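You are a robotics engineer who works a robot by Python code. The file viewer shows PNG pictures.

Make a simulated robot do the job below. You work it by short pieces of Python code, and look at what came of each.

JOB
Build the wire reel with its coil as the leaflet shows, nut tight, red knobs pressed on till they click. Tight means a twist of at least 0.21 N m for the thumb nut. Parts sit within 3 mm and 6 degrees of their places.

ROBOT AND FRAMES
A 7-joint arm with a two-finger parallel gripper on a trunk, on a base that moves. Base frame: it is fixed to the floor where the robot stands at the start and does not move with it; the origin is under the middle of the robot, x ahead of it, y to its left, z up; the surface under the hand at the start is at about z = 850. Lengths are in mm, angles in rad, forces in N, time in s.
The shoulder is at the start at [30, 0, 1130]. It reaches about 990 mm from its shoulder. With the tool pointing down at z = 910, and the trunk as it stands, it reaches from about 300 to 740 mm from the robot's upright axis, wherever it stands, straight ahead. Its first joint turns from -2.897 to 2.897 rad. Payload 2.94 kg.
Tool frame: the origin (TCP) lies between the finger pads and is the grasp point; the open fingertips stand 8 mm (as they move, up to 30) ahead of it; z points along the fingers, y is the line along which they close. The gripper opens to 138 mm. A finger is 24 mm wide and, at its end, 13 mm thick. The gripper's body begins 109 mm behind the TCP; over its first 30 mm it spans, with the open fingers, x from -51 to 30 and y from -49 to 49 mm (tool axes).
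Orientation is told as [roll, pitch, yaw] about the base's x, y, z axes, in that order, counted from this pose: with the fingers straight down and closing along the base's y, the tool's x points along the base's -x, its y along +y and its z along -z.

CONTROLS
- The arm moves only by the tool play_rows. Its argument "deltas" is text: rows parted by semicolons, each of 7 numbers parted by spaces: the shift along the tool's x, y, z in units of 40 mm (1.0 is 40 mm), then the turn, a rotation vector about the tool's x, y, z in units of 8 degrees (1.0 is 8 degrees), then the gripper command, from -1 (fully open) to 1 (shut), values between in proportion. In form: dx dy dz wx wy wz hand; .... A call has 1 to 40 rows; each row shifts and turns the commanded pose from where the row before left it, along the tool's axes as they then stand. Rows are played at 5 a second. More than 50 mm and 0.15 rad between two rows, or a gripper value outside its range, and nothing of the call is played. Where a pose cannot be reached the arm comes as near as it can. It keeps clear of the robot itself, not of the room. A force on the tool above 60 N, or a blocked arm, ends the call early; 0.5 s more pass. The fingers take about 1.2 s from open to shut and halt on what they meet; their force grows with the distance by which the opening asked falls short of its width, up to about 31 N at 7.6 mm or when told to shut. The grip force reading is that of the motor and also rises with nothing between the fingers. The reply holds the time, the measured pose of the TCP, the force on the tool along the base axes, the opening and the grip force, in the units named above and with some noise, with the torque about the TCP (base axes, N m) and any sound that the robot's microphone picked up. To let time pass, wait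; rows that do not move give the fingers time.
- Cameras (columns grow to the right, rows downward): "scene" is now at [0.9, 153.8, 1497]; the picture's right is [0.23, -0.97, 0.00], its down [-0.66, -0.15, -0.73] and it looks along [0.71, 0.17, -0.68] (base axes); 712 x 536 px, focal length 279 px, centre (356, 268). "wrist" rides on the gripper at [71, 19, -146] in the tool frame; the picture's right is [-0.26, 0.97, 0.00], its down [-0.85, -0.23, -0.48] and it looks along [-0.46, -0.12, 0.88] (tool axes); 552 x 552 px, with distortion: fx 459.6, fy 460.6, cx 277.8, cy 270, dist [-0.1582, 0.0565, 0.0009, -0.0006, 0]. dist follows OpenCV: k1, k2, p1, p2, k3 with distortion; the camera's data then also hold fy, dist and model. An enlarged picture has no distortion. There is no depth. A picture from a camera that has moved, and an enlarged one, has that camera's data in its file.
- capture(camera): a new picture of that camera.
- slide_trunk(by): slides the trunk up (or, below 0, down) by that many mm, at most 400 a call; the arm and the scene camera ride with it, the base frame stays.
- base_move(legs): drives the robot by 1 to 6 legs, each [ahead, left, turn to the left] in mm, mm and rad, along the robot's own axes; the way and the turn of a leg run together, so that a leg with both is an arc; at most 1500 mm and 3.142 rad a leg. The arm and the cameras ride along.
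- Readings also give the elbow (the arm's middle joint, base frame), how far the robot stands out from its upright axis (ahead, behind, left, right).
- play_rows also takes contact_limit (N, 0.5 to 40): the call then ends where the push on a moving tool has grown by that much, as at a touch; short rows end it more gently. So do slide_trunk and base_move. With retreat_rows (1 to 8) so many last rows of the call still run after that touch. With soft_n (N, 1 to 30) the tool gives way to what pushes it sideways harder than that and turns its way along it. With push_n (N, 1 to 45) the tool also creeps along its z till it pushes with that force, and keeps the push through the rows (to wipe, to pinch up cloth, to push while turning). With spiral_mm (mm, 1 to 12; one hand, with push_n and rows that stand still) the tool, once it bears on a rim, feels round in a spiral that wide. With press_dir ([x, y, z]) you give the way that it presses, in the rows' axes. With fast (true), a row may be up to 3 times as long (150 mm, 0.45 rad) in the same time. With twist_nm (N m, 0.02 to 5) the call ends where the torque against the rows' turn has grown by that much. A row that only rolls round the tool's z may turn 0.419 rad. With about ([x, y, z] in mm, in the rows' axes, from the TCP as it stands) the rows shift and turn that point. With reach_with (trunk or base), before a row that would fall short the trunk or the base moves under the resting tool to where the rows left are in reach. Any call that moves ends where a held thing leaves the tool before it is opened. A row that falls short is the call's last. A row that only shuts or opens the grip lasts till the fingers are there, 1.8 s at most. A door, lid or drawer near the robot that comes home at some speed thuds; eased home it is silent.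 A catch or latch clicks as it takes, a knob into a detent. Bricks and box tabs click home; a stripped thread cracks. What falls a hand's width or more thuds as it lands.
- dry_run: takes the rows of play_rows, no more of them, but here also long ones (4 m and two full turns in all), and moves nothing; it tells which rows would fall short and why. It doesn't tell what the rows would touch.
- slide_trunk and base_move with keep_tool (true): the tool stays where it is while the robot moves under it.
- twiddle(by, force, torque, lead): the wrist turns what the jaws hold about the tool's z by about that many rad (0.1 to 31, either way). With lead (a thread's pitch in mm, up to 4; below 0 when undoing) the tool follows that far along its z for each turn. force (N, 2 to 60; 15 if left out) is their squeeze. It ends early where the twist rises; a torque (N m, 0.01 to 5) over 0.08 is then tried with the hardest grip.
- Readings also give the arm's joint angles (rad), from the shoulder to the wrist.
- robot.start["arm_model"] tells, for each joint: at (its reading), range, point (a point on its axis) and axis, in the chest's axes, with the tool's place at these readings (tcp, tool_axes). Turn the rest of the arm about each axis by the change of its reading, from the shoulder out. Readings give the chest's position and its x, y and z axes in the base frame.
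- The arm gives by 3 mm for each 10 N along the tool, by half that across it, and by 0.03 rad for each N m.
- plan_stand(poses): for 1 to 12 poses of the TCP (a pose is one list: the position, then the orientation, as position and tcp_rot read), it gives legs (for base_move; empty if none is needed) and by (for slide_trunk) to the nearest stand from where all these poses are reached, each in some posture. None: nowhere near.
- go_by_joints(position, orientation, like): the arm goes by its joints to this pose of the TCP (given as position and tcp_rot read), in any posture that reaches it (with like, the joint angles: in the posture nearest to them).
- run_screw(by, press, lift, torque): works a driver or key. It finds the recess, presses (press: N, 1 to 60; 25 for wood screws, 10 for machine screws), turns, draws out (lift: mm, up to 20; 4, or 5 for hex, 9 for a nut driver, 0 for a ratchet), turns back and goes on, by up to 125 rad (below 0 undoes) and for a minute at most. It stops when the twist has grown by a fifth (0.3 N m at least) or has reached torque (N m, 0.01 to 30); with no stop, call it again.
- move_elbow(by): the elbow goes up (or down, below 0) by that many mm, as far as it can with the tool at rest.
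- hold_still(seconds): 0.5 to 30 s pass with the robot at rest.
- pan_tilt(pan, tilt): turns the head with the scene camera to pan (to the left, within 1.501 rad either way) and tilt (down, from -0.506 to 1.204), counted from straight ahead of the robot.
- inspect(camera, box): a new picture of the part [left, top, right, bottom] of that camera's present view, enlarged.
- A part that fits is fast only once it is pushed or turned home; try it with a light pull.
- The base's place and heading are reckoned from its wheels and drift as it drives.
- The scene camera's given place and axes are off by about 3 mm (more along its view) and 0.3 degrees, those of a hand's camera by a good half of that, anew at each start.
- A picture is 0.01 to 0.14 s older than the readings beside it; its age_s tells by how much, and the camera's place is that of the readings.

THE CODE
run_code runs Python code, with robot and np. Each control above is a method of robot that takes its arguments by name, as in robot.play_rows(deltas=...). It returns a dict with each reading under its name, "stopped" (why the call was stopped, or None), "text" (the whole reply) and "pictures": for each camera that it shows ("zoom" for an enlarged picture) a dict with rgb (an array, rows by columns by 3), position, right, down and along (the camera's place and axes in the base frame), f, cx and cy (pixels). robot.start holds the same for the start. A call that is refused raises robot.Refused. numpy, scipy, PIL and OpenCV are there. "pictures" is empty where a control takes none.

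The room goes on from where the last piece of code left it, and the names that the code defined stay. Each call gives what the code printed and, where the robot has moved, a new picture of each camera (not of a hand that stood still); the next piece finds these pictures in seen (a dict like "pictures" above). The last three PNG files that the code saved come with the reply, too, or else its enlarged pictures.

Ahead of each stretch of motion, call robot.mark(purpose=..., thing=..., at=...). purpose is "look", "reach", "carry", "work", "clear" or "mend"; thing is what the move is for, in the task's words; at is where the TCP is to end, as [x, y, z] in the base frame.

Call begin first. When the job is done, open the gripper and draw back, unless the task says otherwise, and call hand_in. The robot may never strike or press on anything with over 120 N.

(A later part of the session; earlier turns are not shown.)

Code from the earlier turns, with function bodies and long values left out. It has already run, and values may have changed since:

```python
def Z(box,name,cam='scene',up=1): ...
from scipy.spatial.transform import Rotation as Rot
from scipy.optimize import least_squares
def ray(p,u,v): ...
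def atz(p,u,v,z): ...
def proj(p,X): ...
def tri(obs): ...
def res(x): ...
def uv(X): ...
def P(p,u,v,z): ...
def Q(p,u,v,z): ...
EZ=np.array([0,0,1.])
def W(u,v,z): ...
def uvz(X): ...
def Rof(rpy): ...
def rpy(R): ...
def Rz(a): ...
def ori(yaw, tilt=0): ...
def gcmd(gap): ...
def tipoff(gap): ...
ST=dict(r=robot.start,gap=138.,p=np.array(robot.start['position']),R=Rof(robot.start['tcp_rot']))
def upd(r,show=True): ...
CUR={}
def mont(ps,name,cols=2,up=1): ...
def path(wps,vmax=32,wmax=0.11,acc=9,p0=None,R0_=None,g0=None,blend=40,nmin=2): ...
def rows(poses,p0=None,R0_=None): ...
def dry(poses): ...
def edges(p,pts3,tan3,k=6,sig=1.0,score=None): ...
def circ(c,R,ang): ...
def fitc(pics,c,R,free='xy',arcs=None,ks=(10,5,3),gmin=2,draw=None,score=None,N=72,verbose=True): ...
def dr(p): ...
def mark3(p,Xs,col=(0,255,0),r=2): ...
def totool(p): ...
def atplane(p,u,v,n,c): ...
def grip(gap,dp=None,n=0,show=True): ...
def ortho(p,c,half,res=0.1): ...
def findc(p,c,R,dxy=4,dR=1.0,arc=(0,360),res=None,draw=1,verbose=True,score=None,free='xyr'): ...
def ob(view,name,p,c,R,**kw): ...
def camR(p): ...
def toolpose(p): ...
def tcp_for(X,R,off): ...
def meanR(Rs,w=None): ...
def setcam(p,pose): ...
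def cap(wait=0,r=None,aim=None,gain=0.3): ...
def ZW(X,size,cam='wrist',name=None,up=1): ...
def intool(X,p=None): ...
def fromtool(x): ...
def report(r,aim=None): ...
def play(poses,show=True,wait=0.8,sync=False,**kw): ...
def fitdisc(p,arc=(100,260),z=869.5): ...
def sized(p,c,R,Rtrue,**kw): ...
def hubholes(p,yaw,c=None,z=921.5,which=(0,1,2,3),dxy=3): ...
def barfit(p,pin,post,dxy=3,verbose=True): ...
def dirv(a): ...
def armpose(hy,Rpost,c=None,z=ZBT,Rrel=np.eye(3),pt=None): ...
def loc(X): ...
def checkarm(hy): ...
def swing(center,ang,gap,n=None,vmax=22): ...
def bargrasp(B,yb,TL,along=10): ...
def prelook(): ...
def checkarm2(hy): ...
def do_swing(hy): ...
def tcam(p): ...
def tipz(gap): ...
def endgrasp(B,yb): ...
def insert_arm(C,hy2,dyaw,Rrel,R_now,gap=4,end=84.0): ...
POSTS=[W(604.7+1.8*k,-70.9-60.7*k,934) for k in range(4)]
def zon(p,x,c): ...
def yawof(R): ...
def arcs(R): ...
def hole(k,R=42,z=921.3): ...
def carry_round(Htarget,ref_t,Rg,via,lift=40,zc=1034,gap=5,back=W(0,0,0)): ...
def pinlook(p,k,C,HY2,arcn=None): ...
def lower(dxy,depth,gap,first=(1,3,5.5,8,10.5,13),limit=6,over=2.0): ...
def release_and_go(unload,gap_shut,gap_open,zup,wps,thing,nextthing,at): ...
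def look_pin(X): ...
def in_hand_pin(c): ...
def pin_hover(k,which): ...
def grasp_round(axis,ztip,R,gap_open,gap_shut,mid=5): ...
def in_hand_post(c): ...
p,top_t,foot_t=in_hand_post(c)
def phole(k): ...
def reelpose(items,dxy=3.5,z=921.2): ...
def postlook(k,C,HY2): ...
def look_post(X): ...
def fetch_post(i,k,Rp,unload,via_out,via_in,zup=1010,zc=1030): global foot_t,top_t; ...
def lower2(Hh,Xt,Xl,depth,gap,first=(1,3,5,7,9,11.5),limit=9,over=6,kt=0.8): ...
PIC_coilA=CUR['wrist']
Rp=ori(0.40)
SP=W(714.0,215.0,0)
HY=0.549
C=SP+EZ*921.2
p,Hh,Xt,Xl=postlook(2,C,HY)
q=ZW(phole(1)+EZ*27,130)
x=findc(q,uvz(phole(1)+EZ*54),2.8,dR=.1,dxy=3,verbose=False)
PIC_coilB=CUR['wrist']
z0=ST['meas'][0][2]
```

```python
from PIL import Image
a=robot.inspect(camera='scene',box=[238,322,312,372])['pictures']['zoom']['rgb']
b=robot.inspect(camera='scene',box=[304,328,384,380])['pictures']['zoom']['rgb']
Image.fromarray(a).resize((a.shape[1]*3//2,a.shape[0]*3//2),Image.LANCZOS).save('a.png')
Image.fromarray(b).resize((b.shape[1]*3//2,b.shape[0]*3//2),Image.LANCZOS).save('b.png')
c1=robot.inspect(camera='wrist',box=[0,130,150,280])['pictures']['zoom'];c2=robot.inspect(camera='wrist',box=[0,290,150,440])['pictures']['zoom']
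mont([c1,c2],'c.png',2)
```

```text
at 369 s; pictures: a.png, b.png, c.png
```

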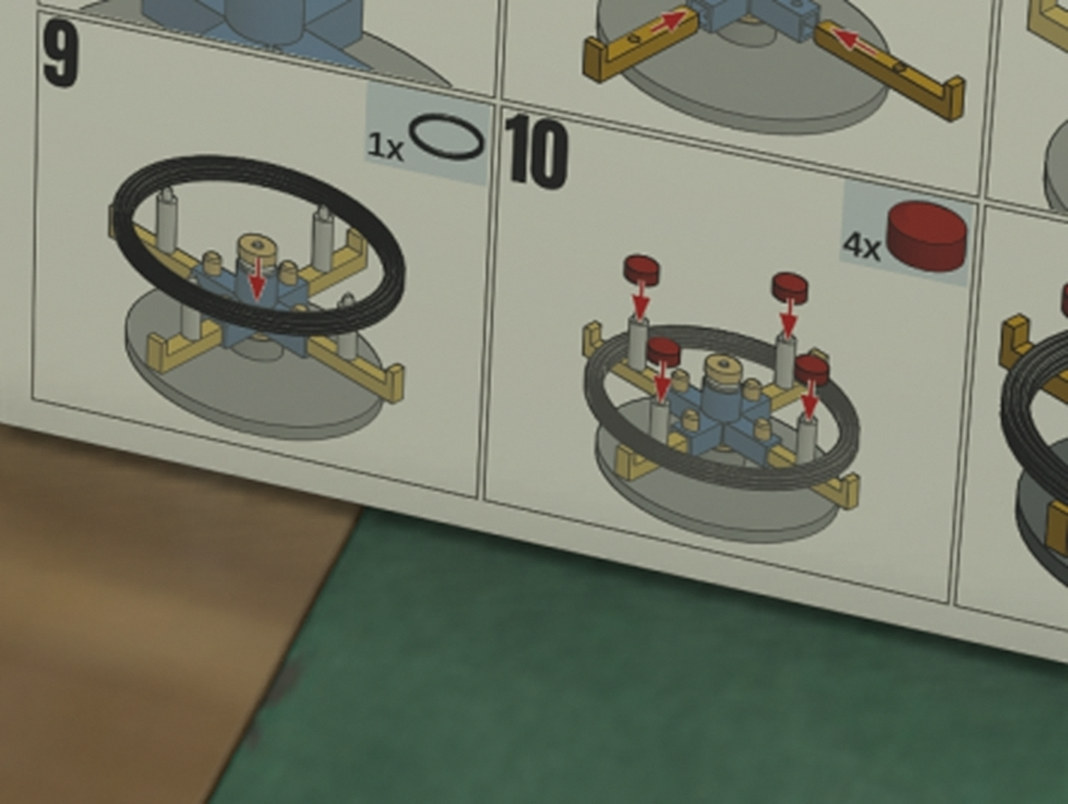

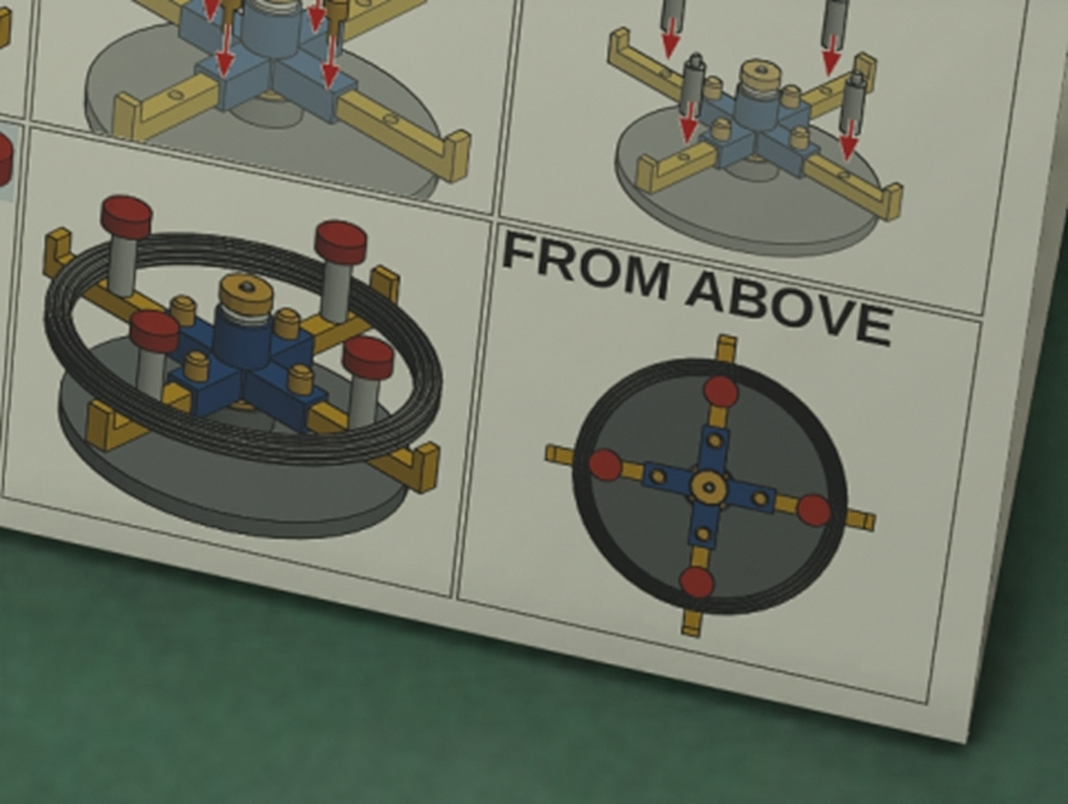

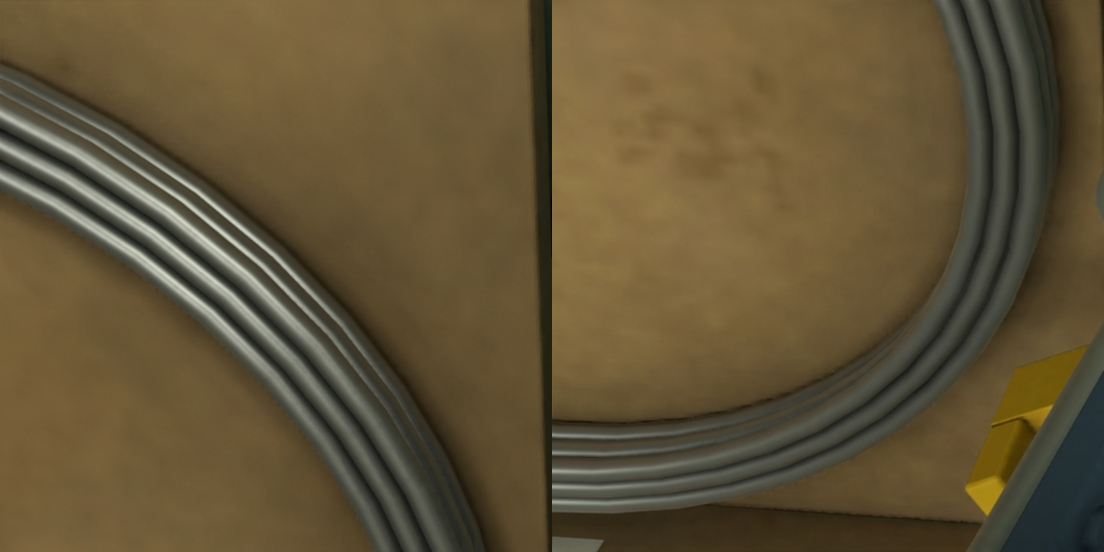

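```python
import cv2
def coilmask(p):
    im=cv2.GaussianBlur(p['rgb'].astype(np.float32),(0,0),0.8)
    return (im[...,0]-im[...,2])/(im.sum(-1)/3+1)
ps=[PIC_coilA,PIC_coilB,CUR['wrist'],ZW(W(743,-21,875),110,cam='scene')]
ms=[np.clip(coilmask(p)*300,0,255).astype(np.uint8) for p in ps]
Image.fromarray(np.hstack([m[:536,:552] if i<3 else m[:536] for i,m in enumerate(ms)][::3]+[ms[2][:536]])).save('a.png')
```

```text
at 369 s; pictures: a.png
```

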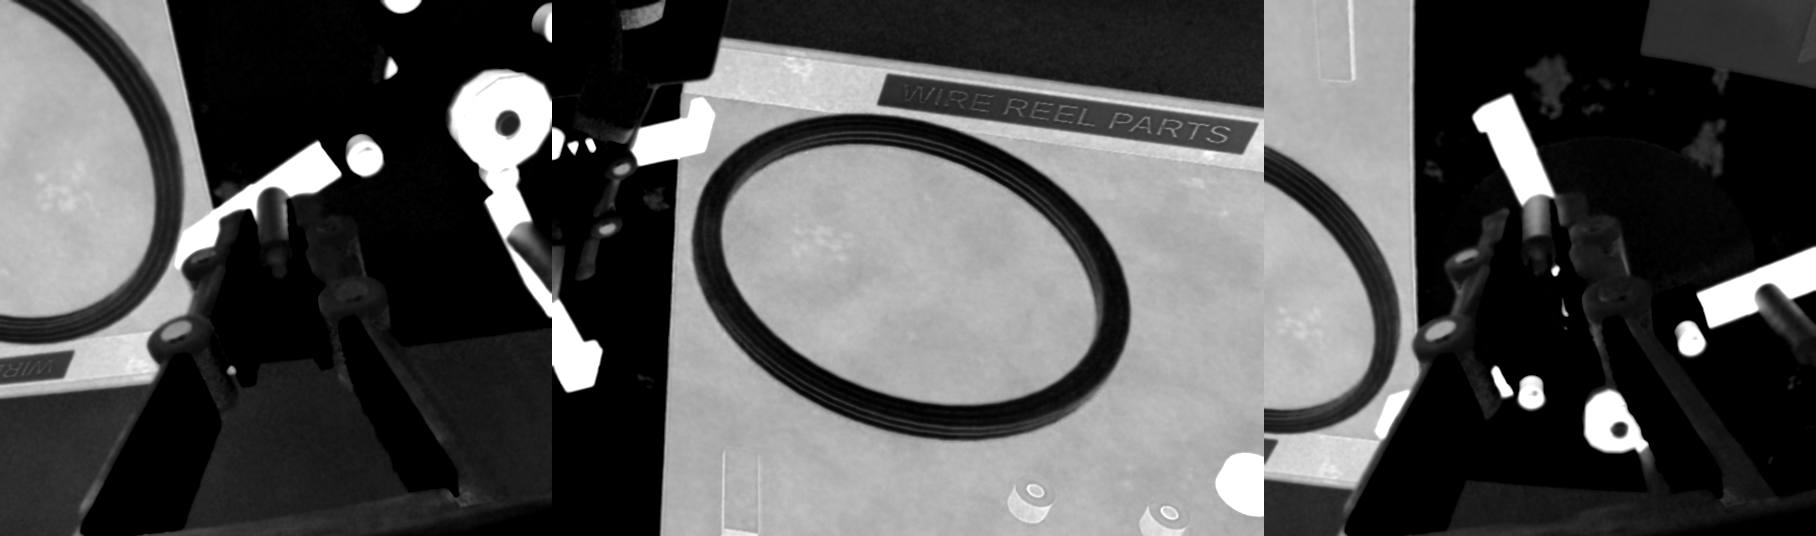

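```python
def edgepts(p,thr=0.42):
    m=coilmask(p);b=(m<thr).astype(np.uint8)
    cs,_=cv2.findContours(b,cv2.RETR_LIST,cv2.CHAIN_APPROX_NONE)
    pts=np.concatenate([c[:,0,:] for c in cs]).astype(float)
    gy,gx=np.gradient(m);i=pts[:,1].astype(int);j=pts[:,0].astype(int)
    g=np.stack([gx[i,j],gy[i,j]],1);n2=(g**2).sum(1)+1e-9
    ok=(n2>0.003)&(j>2)&(i>2)&(j<m.shape[1]-3)&(i<m.shape[0]-3)
    pts=pts+g*((thr-m[i,j])/n2)[:,None]
    return pts[ok]
def raysof(p,pts):
    D=np.array([ray(p,*q)[1] for q in pts]);return np.array(p['position'],float),D
def coilsd(o,D,c,Rm,w,h,z0,rw=2.2,n=EZ):
    zs=np.linspace(z0-2,z0+h+2,41);oz=(o-c*[1,1,0])@n if False else o[2]
    t=(zs[None,:]-o[2])/D[:,2:3];P=o+t[...,None]*D[:,None,:]
    r=np.hypot(P[...,0]-c[0],P[...,1]-c[1])
    qx=np.abs(r-Rm)-(w/2-rw);qz=np.abs(P[...,2]-z0-h/2)-(h/2-rw)
    d=np.hypot(np.maximum(qx,0),np.maximum(qz,0))+np.minimum(np.maximum(qx,qz),0)-rw
    return d.min(1)
RS=[]
for p in ps:
    pts=edgepts(p)[::3];o,D=raysof(p,pts);d=coilsd(o,D,W(743,-21,0),106,14,14,865);ok=(np.abs(d)<5)&(D[:,2]<-0.1);RS.append((o,D[ok],pts[ok]));print(ok.sum())
def res(x):
    return np.concatenate([coilsd(o,D,W(x[3+2*i],x[4+2*i],0),x[0],x[1],x[2],865) for i,(o,D,_) in enumerate(RS)])
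s=least_squares(res,[106,14,14]+[743,-21]*4,loss='soft_l1',f_scale=0.3);print(np.round(s.x,2),np.median(np.abs(s.fun)))
for i,(o,D,_) in enumerate(RS):
    s1=least_squares(lambda x:coilsd(o,D,W(x[3],x[4],0),x[0],x[1],x[2],865),[106,14,14,743,-21],loss='soft_l1',f_scale=0.3);print(i,np.round(s1.x,2),np.median(np.abs(s1.fun)))
```

```text
288
238
230
282
[105.25  14.19  14.3  744.86 -17.35 746.24 -18.51 747.16 -17.63 753.24 -17.26] 0.11837273324925857
0 [105.3   14.35  14.18 744.86 -17.42] 0.08691057022199211
1 [105.41  14.09  14.47 746.18 -18.69] 0.11772097915186941
2 [105.57  14.1   14.46 747.07 -18.01] 0.09979161496434896
3 [105.2   14.09  14.25 753.25 -17.26] 0.12198486810922282
at 369 s; pictures: none, as the robot has not moved
```

```python
CC=W(746,-18,0);RM=105.25
ALPHA=HY-3*np.pi/4
Rc_=ori(ALPHA+np.pi/2)
G=CC+dirv(ALPHA)*RM
print(uvz(G),yawof(Rc_))
hov=tcp_for(G+EZ*905,Rc_,[0.45,-0.95,24.3])
r=release_and_go(6,4,25,1003,[(W(680,40,1000),ori(0.05),30),(hov+W(0,8,35),Rc_,32),(hov,Rc_,32)],'post','wire coil',G+EZ*890)
mont([ZW(G+EZ*872,200)],'a.png',1)
```

```text
[ 721.35 -120.32    0.  ] -0.2363981633974484
15 every row is in reach
t 373.6 meas [ 720.86 -118.84  928.93] err [-1.15  0.66 -0.37] [-0.0021, 0.0012, -0.0038] F [-1.02  0.05  0.9 ] T [ 0.01 -0.03  0.02] gap 31.6 gf 0.0 q7 0.332 stop None []
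at 374 s; pictures: scene, wrist, a.png
```

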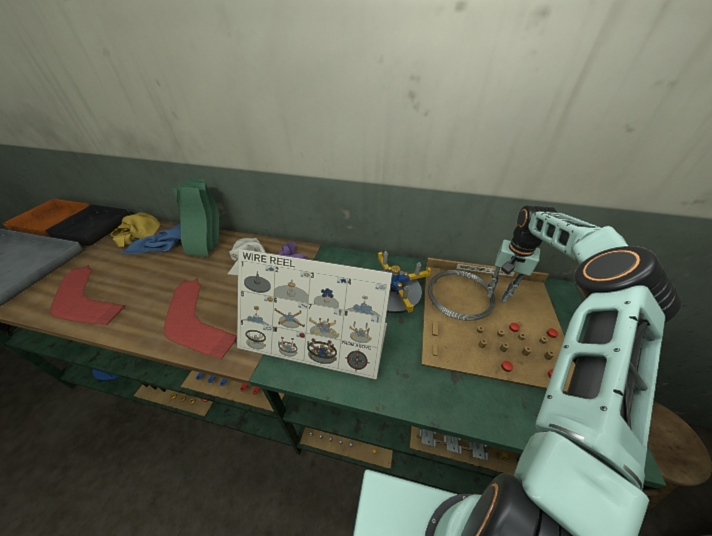

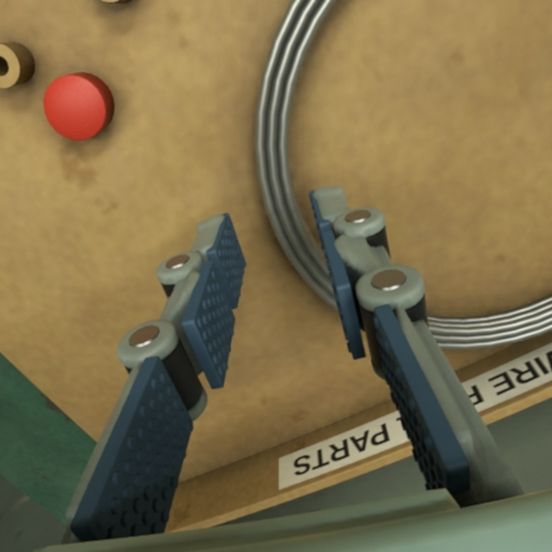

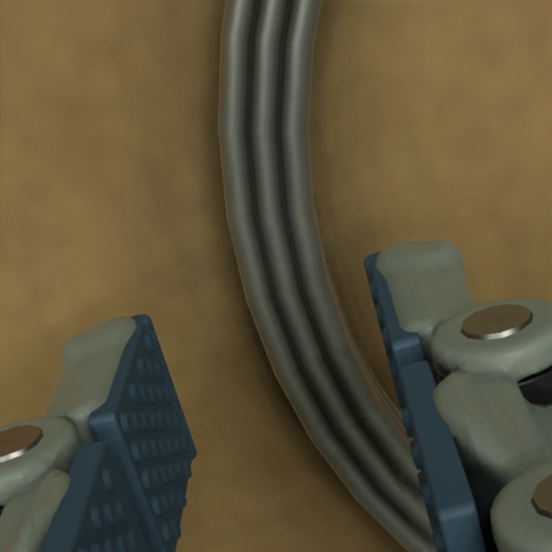

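```python
p=CUR['wrist'];PIC_k0=p
pts=edgepts(p)[::2];o,D=raysof(p,pts);d=coilsd(o,D,CC,105.3,14.2,14.3,865);ok=(np.abs(d)<3.5)&(D[:,2]<-0.1)
s1=least_squares(lambda x:coilsd(o,D[ok],W(x[0],x[1],0),105.3,14.2,14.3,x[2]),[746,-18,865],loss='soft_l1',f_scale=0.3);print(np.round(s1.x,2),np.median(np.abs(s1.fun)),ok.sum())
s2=least_squares(lambda x:coilsd(o,D[ok],W(x[0],x[1],0),105.3,14.2,14.3,865),[746,-18],loss='soft_l1',f_scale=0.3);print(np.round(s2.x,2),np.median(np.abs(s2.fun)))
zk=ZW(W(641,-175,875),110);PIC_k0z=zk
zs=ZW(W(570,-210,875),110,cam='scene');PIC_knobs_scene=zs
zr=ZW(SP+EZ*930,80,cam='scene');PIC_reel_scene=zr
mont([zk,zs,zr],'a.png',3)
```

```text
[745.62 -16.2  864.63] 0.1251919689860288 403
[745.42 -16.07] 0.12598460873471762
at 374 s; pictures: none, as the robot has not moved
```

```python
mont([zk,zs,zr],'k.png',3)
import os;print(os.getcwd(),[ (f,os.path.getmtime(f)) for f in ('a.png','k.png')])
```

```text
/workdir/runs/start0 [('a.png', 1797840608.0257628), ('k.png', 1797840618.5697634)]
at 374 s; pictures: none, as the robot has not moved
```

View /workdir/runs/start0/k.png

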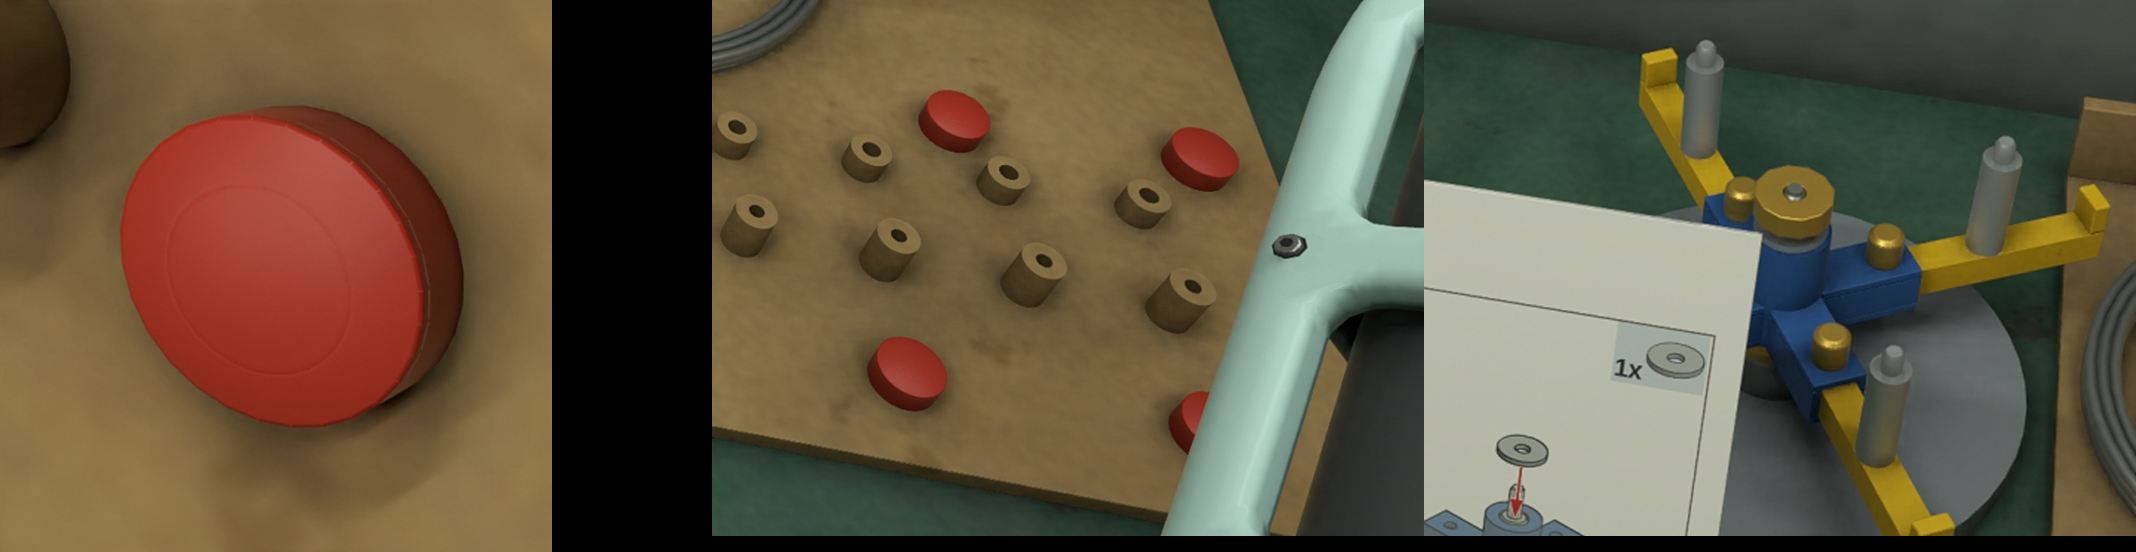

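```python
CC=W(745.5,-16.1,0);G=CC+dirv(ALPHA)*105.0
g=tcp_for(G+EZ*865.8,Rc_,[0.45,-0.95,24.3])
robot.mark(purpose='reach',thing='wire coil',at=g.tolist())
r=play(path([(g,Rc_,28)],vmax=14,acc=4)+[(g,Rc_,2),(g,Rc_,2)])
mont([ZW(G+EZ*872,150)],'a.png',1)
```

```text
t 376.0 meas [ 720.68 -117.72  890.61] err [-0.89 -0.35  0.51] [-0.0032, 0.0031, 0.0026] F [ 0.14 -0.13 -0.35] T [ 0.03 -0.04  0.24] gap 15.9 gf 30.7 q7 0.323 stop None []
at 376 s; pictures: scene, wrist, a.png
```

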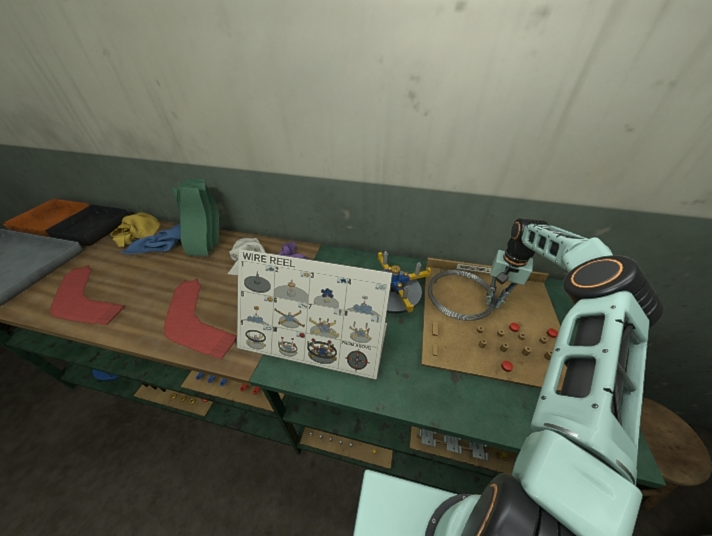

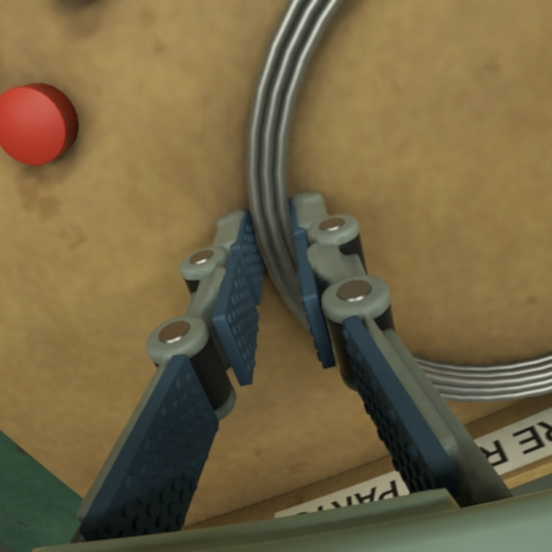

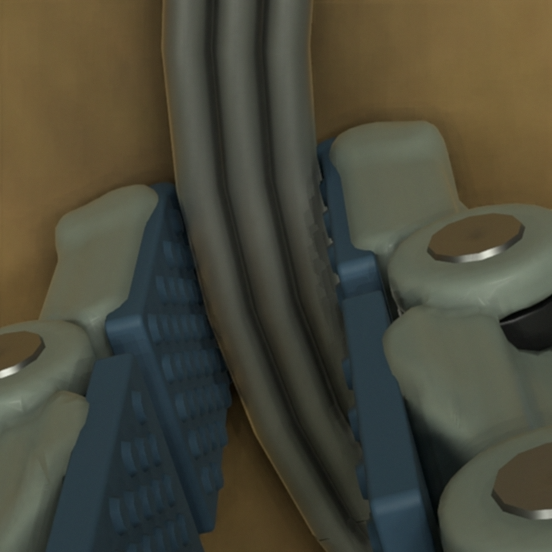

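```python
def fitcoil(p,c,n,mask=None,tol=4,verbose=True,pts=None):
    pts=edgepts(p)[::2] if pts is None else pts
    o,D=raysof(p,pts)
    def sd(x,D):
        R=Rot.from_rotvec([x[3],x[4],0]).as_matrix();return coilsd(R.T@(o-x[:3]),D@R,np.zeros(3),105.3,14.2,14.3,-7.15)
    w=np.cross(EZ,n);x=np.r_[c,w[:2]]
    for t in (tol,tol/2,1.0):
        ok=(np.abs(sd(x,D))<t)&(D[:,2]<-0.1)
        s=least_squares(lambda x:sd(x,D[ok]),x,loss='soft_l1',f_scale=0.3,x_scale=[1,1,1,.01,.01]);x=s.x
    n=Rot.from_rotvec([x[3],x[4],0]).as_matrix()@EZ
    if verbose: print('coil',np.round(uvz(x[:3]),2),'n',np.round(uvz(n),4),'res %.2f'%np.median(np.abs(s.fun)),ok.sum())
    return x[:3],n,pts[ok]
c0,n0,_=fitcoil(CUR['wrist'],CC+EZ*872.15,EZ)
coil_t0=intool(c0);print(coil_t0)
g=ST['p']+W(-10,-15,35)
robot.mark(purpose='carry',thing='wire coil',at=tcp_for(SP+EZ*924.5,Rc_,coil_t0).tolist())
r=play(path([(ST['p']+W(-2,-4,10),Rc_,2),(g,Rc_,2)],vmax=8,acc=2,blend=6))
mont([ZW(W(743,-21,890),130,cam='scene')],'a.png',1)
```

```text
coil [745.32 -15.89 874.26] n [ 0.01 -0.01  1.  ] res 0.07 363
[  0.35 104.4   15.87]
t 377.9 meas [ 711.98 -132.15  925.66] err [0.68 0.32 0.4 ] [0.0005, 0.0031, -0.001] F [ 0.34  0.53 -5.9 ] T [-0.44  0.09 -0.03] gap 17.1 gf 30.8 q7 0.33 stop None []
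at 378 s; pictures: scene, wrist, a.png
```

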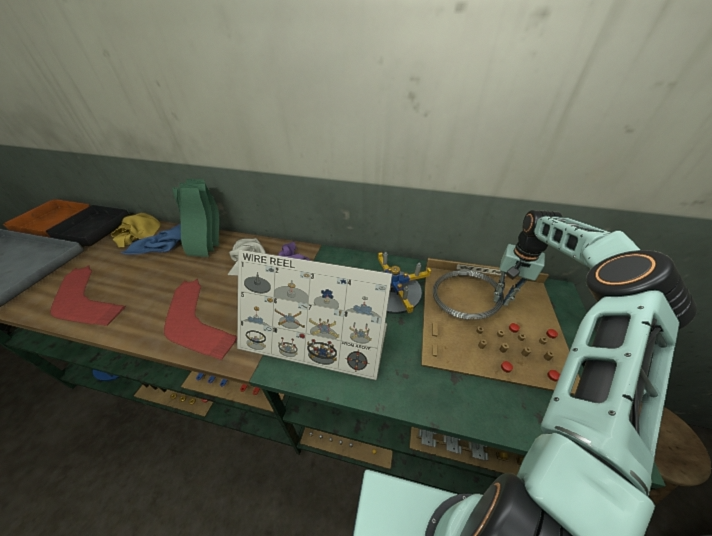

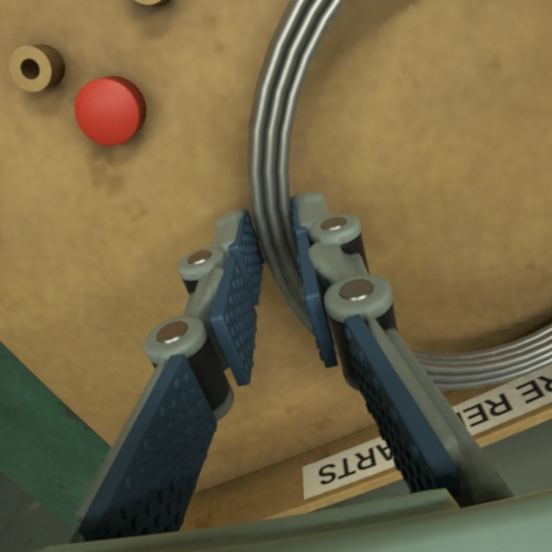

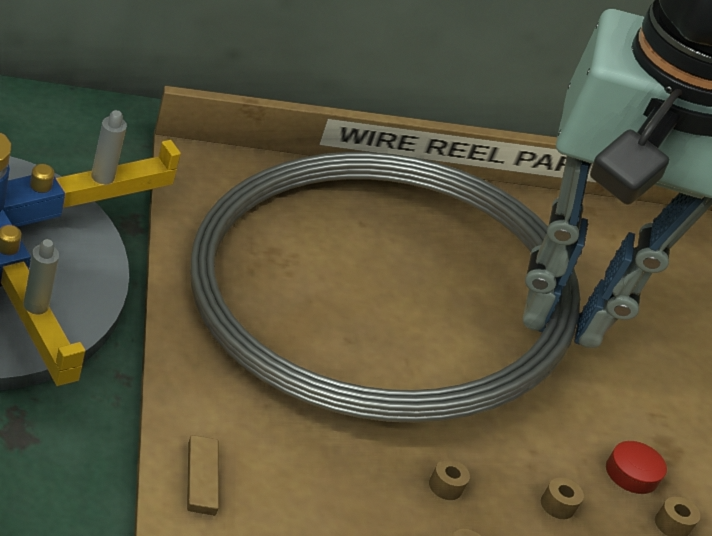

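```python
r=robot.hold_still(seconds=1.5);print(r['text'][:900])
cap(0)
n1=Rot.from_rotvec(dirv(ALPHA+np.pi/2)*-0.16).as_matrix()@EZ
print(uvz(n1))
c1,n1,pts=fitcoil(CUR['wrist'],fromtool(coil_t0)-EZ*17,n1,tol=6)
print(intool(c1),ST['view'][1].T@n1,'tilt',np.arccos(n1[2]),'lowest',c1[2]-112.4*np.sqrt(1-n1[2]**2)-7.15)
zs=ZW(W(743,-21,890),130,cam='scene');fitcoil(zs,c1+W(7,0,0),n1,tol=6)
mont([ZW(fromtool([0,0,15]),130)],'a.png',1)
```

```text
clock: 379.4
position: [722.8, 45.8, 925.6]
tcp_rot: [0.002, 0.001, 0.012]
contact_force: [0.1, -0.7, -5.5]
mean force: [-0.17, 0.21, -6.08]
torque: [-0.39, 0.0, 0.05]
finger_gap: 17.1
grasp_force: 30.6
joint angles: [0.569, 1.299, 0.794, 0.909, -0.829, 1.196, 0.328]
elbow: [398.9, -39.4, 1304.9]
trunk travel left (down, up): [-450.0, 4.0]
robot x, y, heading: [27.6, 35.7, 0.254]
stands out: [729.0, 283.0, 283.0, 283.0]
chest position: [27.5, 35.0, 1229.2]
chest axes: [[0.9667, 0.2559, -0.0007], [-0.2559, 0.9667, 0.0001], [0.0007, 0.0001, 1.0]]
head pan, tilt: [0.229, 0.747]
[0.04 0.15 0.99]
coil [738.87 -33.03 887.03] n [0.01 0.16 0.99] res 0.15 338
[ -2.95 102.67  38.59] [ 0.03  0.16 -0.99] tilt 0.16073795996669474 lowest 861.8948495775023
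coil [748.07 -34.55 886.55] n [0.02 0.16 0.99] res 0.13 753
at 379 s; pictures: scene, wrist, a.png
```

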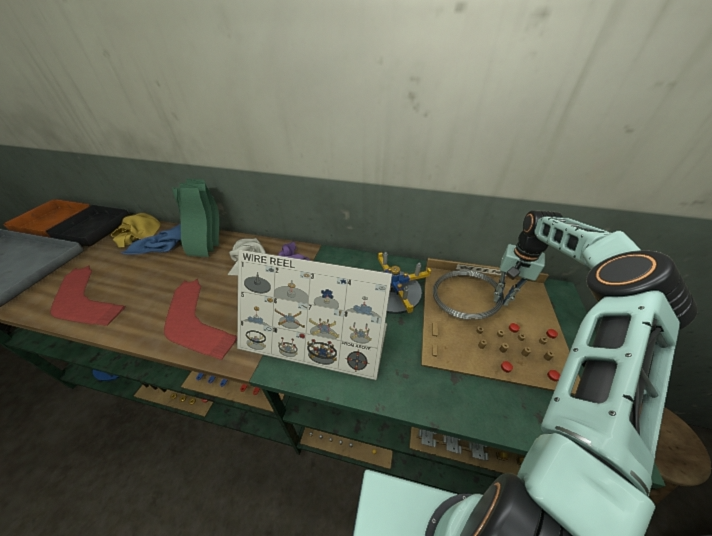

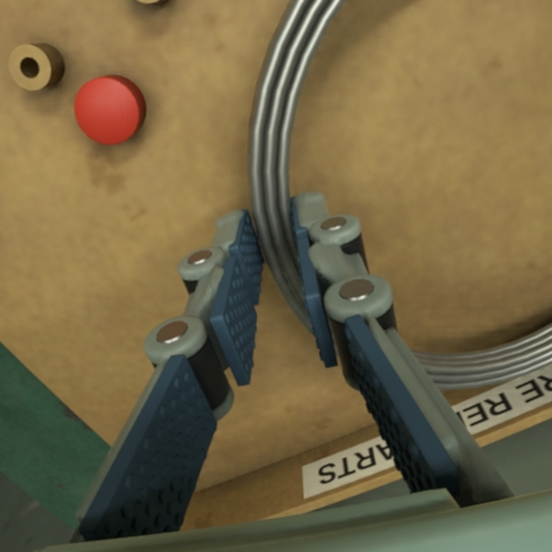

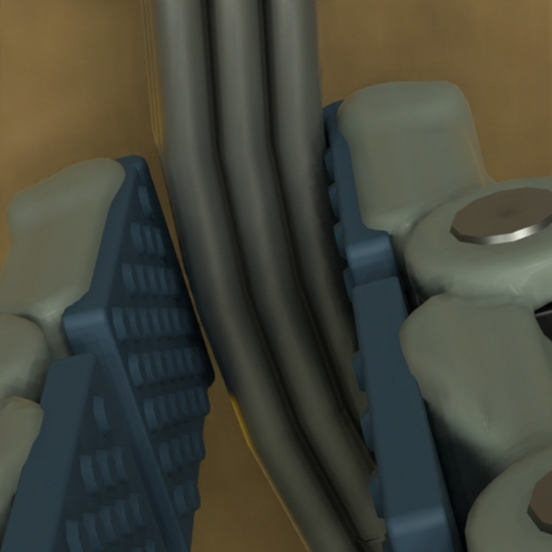

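```python
print([np.round(uvz(x),1) for x in POSTS])
print(robot.start['arm_model'])
# local frame: y toward the low side, arms at +-45 deg, z=0 arm top
def ringsd(P,c,t,w=15,h=14.3,rw=1.0):
    Q=P-c;e2=np.array([0,np.cos(t),-np.sin(t)]);n=np.array([0,np.sin(t),np.cos(t)])
    r=np.hypot(Q[:,0],Q@e2);qx=np.abs(r-105.3)-(w/2-rw);qz=np.abs(Q@n)-(h/2-rw)
    return np.hypot(np.maximum(qx,0),np.maximum(qz,0))+np.minimum(np.maximum(qx,qz),0)-rw
def armpts(a):
    d=np.array([np.cos(a),np.sin(a),0]);s=np.array([-d[1],d[0],0])
    top=np.array([d*R+s*l for R in np.arange(55,129.1,1) for l in (-7,-3.5,0,3.5,7)])
    hook=np.array([d*R+s*l+EZ*z for R in (129,132,135) for l in np.linspace(-7,7,5) for z in np.linspace(0,16.3,6)])
    post=np.array([d*85.9+rad*np.array([np.cos(b),np.sin(b),0])+EZ*z for z,rad in [(z,7.5) for z in np.linspace(0,45,16)]+[(z,4) for z in (48,51,54)] for b in np.linspace(0,2*np.pi,24,endpoint=False)])
    return top,hook,post
A1,A2=armpts(np.pi/4),armpts(-np.pi/4)
from scipy.optimize import brentq
def touch(t,yc):
    z=200.
    for i in range(200):
        d=ringsd(A1[0],np.array([0,yc,z]),t).min()
        if d<0.02:break
        z-=d
    return z
TAB=[]
for deg in (75,70,65,60,55,50,45,40,35,30,25,20,16,13,10,8,6,4,2,0):
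    t=np.radians(deg);best=None
    for yc in np.arange(-8,80,0.5):
        z=touch(t,yc);c=np.array([0,yc,z])
        cl=(ringsd(A1[2],c,t).min(),ringsd(A1[1],c,t).min(),ringsd(A2[2],c,t).min())
        if z<0: continue
        m=min(cl)
        if best is None or m>best[0]: best=(m,yc,z,cl)
    TAB.append((deg,*best[1:3]));print(deg,'yc %.1f zc %.1f'%best[1:3],'post/hook/far post',np.round(best[3],1),'bottom %.1f'%(best[2]-112.8*np.sin(t)-7.15*np.cos(t)))
```

```text
[array([604.7, -70.9, 934. ]), array([ 606.5, -131.6,  934. ]), array([ 608.3, -192.3,  934. ]), array([ 610.1, -253. ,  934. ])]
{'at': [0.46897, 0.08884, -0.07941, 1.8312, 0.0075, 1.22173, -0.55048], 'range': [[-2.86234, 2.86234], [-1.46608, 2.05949], [-2.56563, 2.56563], [0.03491, 2.56563], [-2.86234, 2.86234], [-2.00713, 2.00713], [-3.00197, 3.00197]], 'point': [[30.0, 0.0, -140.0], [30.0, 0.0, 0.0], [38.6, -4.3, 107.6], [87.6, -32.2, 355.6], [187.4, -93.2, 349.4], [378.0, -210.2, 268.0], [378.0, -210.2, 198.0]], 'axis': [[0.0, 0.0, -1.0], [0.452, 0.892, 0.0], [0.0791, -0.0401, 0.9961], [0.521, 0.8536, -0.007], [0.8009, -0.4916, -0.3419], [0.5231, 0.8522, 0.0], [0.0001, -0.0001, -1.0]], 'slides': [False, False, False, False, False, False, False], 'tcp': [378.0, -210.2, -4.0], 'tool_axes': [[-1.0, 0.0, -0.0001], [0.0, 1.0, -0.0001], [0.0001, -0.0001, -1.0]]}
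75 yc 0.5 zc 98.3 post/hook/far post [21.2 61.1 64.1] bottom -12.5
70 yc -8.0 zc 94.9 post/hook/far post [21.7 62.8 59.8] bottom -13.5
65 yc -8.0 zc 95.1 post/hook/far post [14.3 56.9 63. ] bottom -10.1
60 yc 44.5 zc 78.3 post/hook/far post [ 7.6  7.3 97.6] bottom -23.0
55 yc 39.0 zc 74.2 post/hook/far post [ 7.6  7.5 86.9] bottom -22.3
50 yc 34.0 zc 69.6 post/hook/far post [ 7.8  7.7 75.6] bottom -21.4
45 yc 29.5 zc 64.6 post/hook/far post [ 8.1  7.7 63.7] bottom -20.3
40 yc 25.0 zc 59.2 post/hook/far post [ 8.1  8.1 51.1] bottom -18.8
35 yc 21.5 zc 53.4 post/hook/far post [ 8.5  8.1 38.4] bottom -17.2
30 yc 18.0 zc 47.3 post/hook/far post [ 8.5  8.5 25.3] bottom -15.3
25 yc 15.0 zc 41.1 post/hook/far post [ 8.7  8.9 12.3] bottom -13.0
20 yc 4.5 zc 35.8 post/hook/far post [ 3.1 14.9  3.1] bottom -9.5
16 yc 1.5 zc 30.5 post/hook/far post [ 2.4 16.1  2.3] bottom -7.5
13 yc 0.0 zc 26.2 post/hook/far post [ 2.3 16.7  2.6] bottom -6.1
10 yc 0.0 zc 21.8 post/hook/far post [ 2.9 16.3  3. ] bottom -4.8
8 yc 0.0 zc 18.9 post/hook/far post [ 3.3 16.2  3.5] bottom -3.9
6 yc 0.0 zc 15.9 post/hook/far post [ 3.7 16.1  3.7] bottom -3.0
4 yc 0.0 zc 13.0 post/hook/far post [ 4. 16.  4.] bottom -2.0
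2 yc 0.0 zc 10.1 post/hook/far post [ 4.3 16.1  4.2] bottom -1.0
0 yc 0.0 zc 7.2 post/hook/far post [ 4.4 16.2  4.4] bottom 0.0
at 379 s; pictures: none, as the robot has not moved
```

```python
AL=HY+np.pi/4;LEAN=0.13
Rg=ori(AL-np.pi/2,LEAN);DL=dirv(AL+np.pi);DX=np.cross(DL,EZ)
def Qt(t): return Rot.from_rotvec(np.cross(EZ,DL)*t).as_matrix()
CB=W(735,-52,872.15)
gt=tcp_for(CB*[1,1,0]+dirv(AL)*105+EZ*(865.2+12*np.sin(LEAN)),Rg,[0.45,-0.95,24.3]);off0=gt-CB
def handfor(c,t,off=None,R=None): return c+Qt(t)@(off0 if off is None else off),Qt(t)@(Rg if R is None else R)
def loc2w(y,z,x=0): return SP*[1,1,0]+DL*y+DX*x+EZ*(917.2+z)
def w2loc(X): d=X-SP*[1,1,0]-EZ*917.2;return np.array([d@DX,d@DL,d[2]])
print('CB local',w2loc(CB))
def ycfor(t,cl):
    f=lambda yc:ringsd(A1[2],np.array([0,yc,touch(t,yc)]),t).min()-cl
    y0=85*(1-np.cos(t))+18*np.sin(t)
    return brentq(f,y0-14,y0+12,xtol=0.05)
DEG=np.array([78,72,66,60,52,44,36,30,25,20,16,13,10,6,3,0.])
CL=np.array([7,7,7,7,6.5,6,5.5,5,4.2,3.1,2.4,2.4,2.95,3.7,4.1,4.4])
YC=np.array([ycfor(np.radians(d),c) if d>14 else 0. for d,c in zip(DEG,CL)]);ZC=np.array([touch(np.radians(d),y) for d,y in zip(DEG,YC)])
for d,y,z in zip(DEG,YC,ZC):
    c=np.array([0,y,z]);t=np.radians(d);print(d,'%.1f %.1f'%(y,z),np.round([ringsd(A1[2],c,t).min(),ringsd(A1[1],c,t).min(),ringsd(A2[2],c,t).min()],1),np.round(uvz(handfor(loc2w(y,z),t)[0])))
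seq=[(gt+EZ*30,Rg,28),(gt,Rg,2)]
for d in (15,30,45,60,70,78):
    t=np.radians(d);c=CB*[1,1,0]+EZ*(865+112.4*np.sin(t)+7.15*np.cos(t))-DL*(105*(1-np.cos(t)));seq.append((*handfor(c,t),2))
seq.append((*handfor(loc2w(YC[0],ZC[0]+30),np.radians(78)),2))
seq+=[(*handfor(loc2w(y,z),np.radians(d)),2) for d,y,z in zip(DEG[1:],YC[1:],ZC[1:])]
dry(seq)
for p_,R_,_ in seq: w=uvz(p_-R_[:,2]*272);print(np.round(uvz(p_)),np.round(w),round(np.linalg.norm(w-[65.3,27.9,1229])))
```

```text
CB local [-82.95 254.66 -45.05]
Traceback (most recent call last):
  File "code121", line 16, in <module>
    YC=np.array([ycfor(np.radians(d),c) if d>14 else 0. for d,c in zip(DEG,CL)]);ZC=np.array([touch(np.radians(d),y) for d,y in zip(DEG,YC)])
                 ~~~~~^^^^^^^^^^^^^^^^^
  File "code121", line 13, in ycfor
    return brentq(f,y0-14,y0+12,xtol=0.05)
ValueError: f(a) and f(b) must have different signs
at 379 s; pictures: none, as the robot has not moved
```

```python
def ycfor(t,cl):
    # scan inward from the hook side
    for yc in np.arange(75,-3,-0.25):
        z=touch(t,yc);c=np.array([0,yc,z])
        if z<5 or ringsd(A1[1],c,t).min()<2: continue
        ylow=yc+100*np.cos(t)
        if ringsd(A1[2],c,t).min()<=cl and yc<85*(1-np.cos(t))+12: return yc
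DEG=np.array([78,72,66,60,52,44,36,30,25,20,16,13,10,6,3,0.])
CL=np.array([7,7,7,7,6.5,6,5.5,5,4.2,3.1,2.4,2.4,2.95,3.7,4.1,4.4])
YC=np.array([ycfor(np.radians(d),c) if d>14 else 0. for d,c in zip(DEG,CL)]);print(YC)
ZC=np.array([touch(np.radians(d),y) for d,y in zip(DEG,YC)])
for d,y,z in zip(DEG,YC,ZC):
    c=np.array([0,y,z]);t=np.radians(d);print(d,'%.1f %.1f'%(y,z),np.round([ringsd(A1[2],c,t).min(),ringsd(A1[1],c,t).min(),ringsd(A2[2],c,t).min()],1),np.round(uvz(handfor(loc2w(y,z),t)[0])))
seq=[(gt+EZ*30,Rg,28),(gt,Rg,2)]
for d in (15,30,45,60,70,78):
    t=np.radians(d);c=CB*[1,1,0]+EZ*(865+112.4*np.sin(t)+7.15*np.cos(t))-DL*(105*(1-np.cos(t)));seq.append((*handfor(c,t),2))
seq.append((*handfor(loc2w(YC[0],ZC[0]+30),np.radians(78)),2))
seq+=[(*handfor(loc2w(y,z),np.radians(d)),2) for d,y,z in zip(DEG[1:],YC[1:],ZC[1:])]
dry(seq)
for p_,R_,_ in seq: w=uvz(p_-R_[:,2]*272);print(np.round(uvz(p_)),np.round(w),round(np.linalg.norm(w-[65.3,27.9,1229])))
```

```text
[66.   58.25 50.75 43.75 34.5  25.75 18.25 13.    8.5   4.5   1.25  0.    0.    0.    0.    0.  ]
78.0 66.0 89.0 [  6.8   6.9 123.5] [ 697.  155. 1114.]
72.0 58.2 86.5 [  6.8   7.3 117.5] [ 701.  173. 1110.]
66.0 50.8 82.9 [  6.8   7.6 108.6] [ 706.  192. 1105.]
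60.0 43.8 78.7 [ 6.9  7.9 97.3] [ 710.  209. 1097.]
52.0 34.5 72.2 [ 6.4  8.8 79.7] [ 715.  231. 1084.]
44.0 25.8 64.5 [ 5.9  9.9 60.5] [ 720.  252. 1069.]
36.0 18.2 55.7 [ 5.4 11.  40.4] [ 725.  271. 1050.]
30.0 13.0 48.5 [ 4.9 12.1 25. ] [ 728.  283. 1035.]
25.0 8.5 42.5 [ 4.  13.5 12.6] [ 730.  293. 1021.]
20.0 4.5 35.8 [ 3.1 14.9  3.1] [ 732.  302. 1007.]
16.0 1.2 30.5 [ 2.3 16.3  2.5] [734. 308. 995.]
13.0 0.0 26.2 [ 2.3 16.7  2.6] [735. 312. 986.]
10.0 0.0 21.8 [ 2.9 16.3  3. ] [735. 314. 976.]
6.0 0.0 15.9 [ 3.7 16.1  3.7] [736. 316. 963.]
3.0 0.0 11.5 [ 4.1 16.1  4.1] [736. 318. 953.]
0.0 0.0 7.2 [ 4.4 16.2  4.4] [736. 319. 943.]
24 every row is in reach
[757.  52. 921.] [ 723.   60. 1191.] 660
[757.  52. 891.] [ 723.   60. 1161.] 662
[756.  47. 947.] [ 705.  -13. 1207.] 642
[755.  42. 997.] [ 689.  -80. 1230.] 633
[ 754.   38. 1038.] [ 675. -139. 1228.] 632
[ 753.   35. 1067.] [ 664. -183. 1202.] 636
[ 753.   34. 1079.] [ 659. -204. 1171.] 640
[ 753.   33. 1084.] [ 657. -215. 1140.] 646
[ 697.  155. 1144.] [ 601.  -93. 1200.] 550
[ 701.  173. 1110.] [ 607.  -68. 1194.] 551
[ 706.  192. 1105.] [ 614.  -40. 1214.] 553
[ 710.  209. 1097.] [ 621.  -10. 1232.] 557
[ 715.  231. 1084.] [ 631.   33. 1250.] 566
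[ 720.  252. 1069.] [ 642.   78. 1263.] 580
[ 725.  271. 1050.] [ 653.  125. 1269.] 597
[ 728.  283. 1035.] [ 662.  160. 1269.] 612
[ 730.  293. 1021.] [ 669.  190. 1266.] 626
[ 732.  302. 1007.] [ 676.  220. 1260.] 641
[734. 308. 995.] [ 682.  244. 1254.] 654
[735. 312. 986.] [ 686.  261. 1248.] 663
[735. 314. 976.] [ 690.  277. 1241.] 672
[736. 316. 963.] [ 695.  297. 1231.] 685
[736. 318. 953.] [ 698.  312. 1222.] 694
[736. 319. 943.] [ 702.  327. 1213.] 704
at 379 s; pictures: scene, wrist
```

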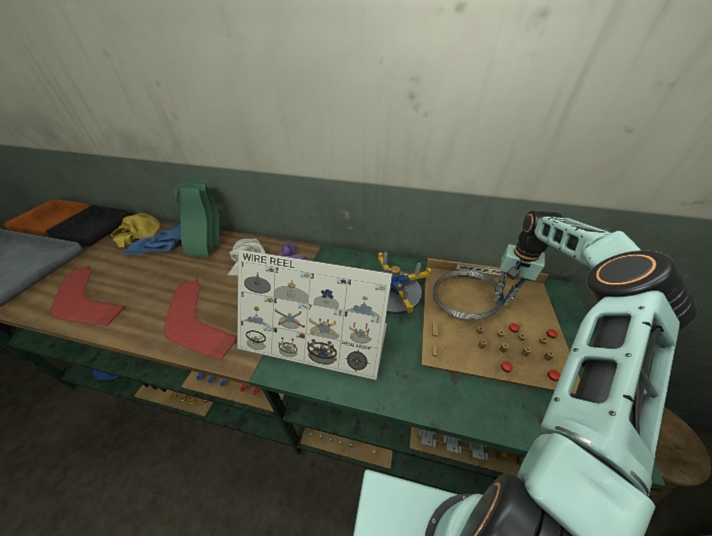

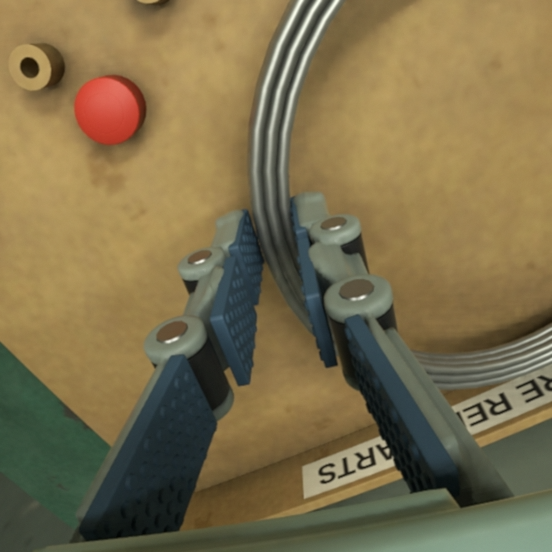

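```python
p0=ST['p'].copy();pe=p0+W(-4,-20,0);pe[2]=891.3
robot.mark(purpose='mend',thing='wire coil',at=pe.tolist())
r=play(path([(p0+W(-4,-18,-22),Rc_,2),(pe,Rc_,2)],vmax=8,acc=2,blend=6),wait=0.3)
c0,n0,_=fitcoil(CUR['wrist'],fromtool([-3,104.4,17]),EZ)
```

```text
t 381.5 meas [ 707.39 -152.03  891.22] err [ 0.09  0.44 -0.08] [0.0144, 0.0016, -0.0025] F [-0.24  0.27 -4.3 ] T [0.13 0.12 0.  ] gap 15.8 gf 30.9 q7 0.281 stop None []
coil [732.95 -50.57 872.37] n [ 0.01 -0.    1.  ] res 0.10 367
at 382 s; pictures: scene, wrist
```

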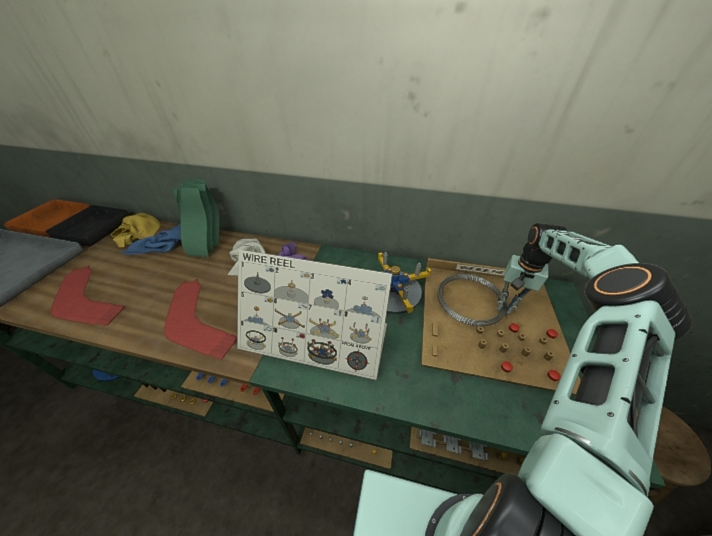

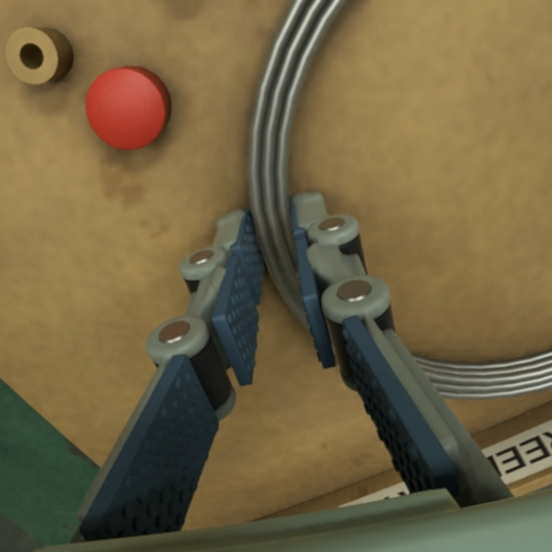

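```python
CB=c0*[1,1,0]+EZ*872.15
p0=ST['p']-EZ*1.2
robot.mark(purpose='mend',thing='wire coil',at=(p0+EZ*30).tolist())
play([(p0,Rc_,8),(p0,Rc_,26)],wait=0,show=False)
gt=tcp_for(CB*[1,1,0]+dirv(AL)*105+EZ*(865.2+12*np.sin(LEAN)),Rg,[0.45,-0.95,24.3])
robot.mark(purpose='reach',thing='wire coil',at=gt.tolist())
r=play(path([(p0+EZ*34,Rc_,28),(gt+EZ*32+DL*25,Rg,28),(gt+EZ*24,Rg,28)],vmax=30,acc=7,blend=14))
c1,n1,_=fitcoil(CUR['wrist'],CB,EZ)
mont([ZW(gt,120,cam='scene')],'a.png',1)
```

```text
t 385.1 meas [754.56  52.09 914.6 ] err [-0.58 -0.98 -0.31] [-0.0003, -0.0022, -0.0051] F [ 0.24  0.56 -0.7 ] T [ 0.01 -0.    0.02] gap 27.7 gf 0.0 q7 0.682 stop None []
coil [733.33 -50.94 871.81] n [0. 0. 1.] res 0.10 527
at 385 s; pictures: scene, wrist, a.png
```

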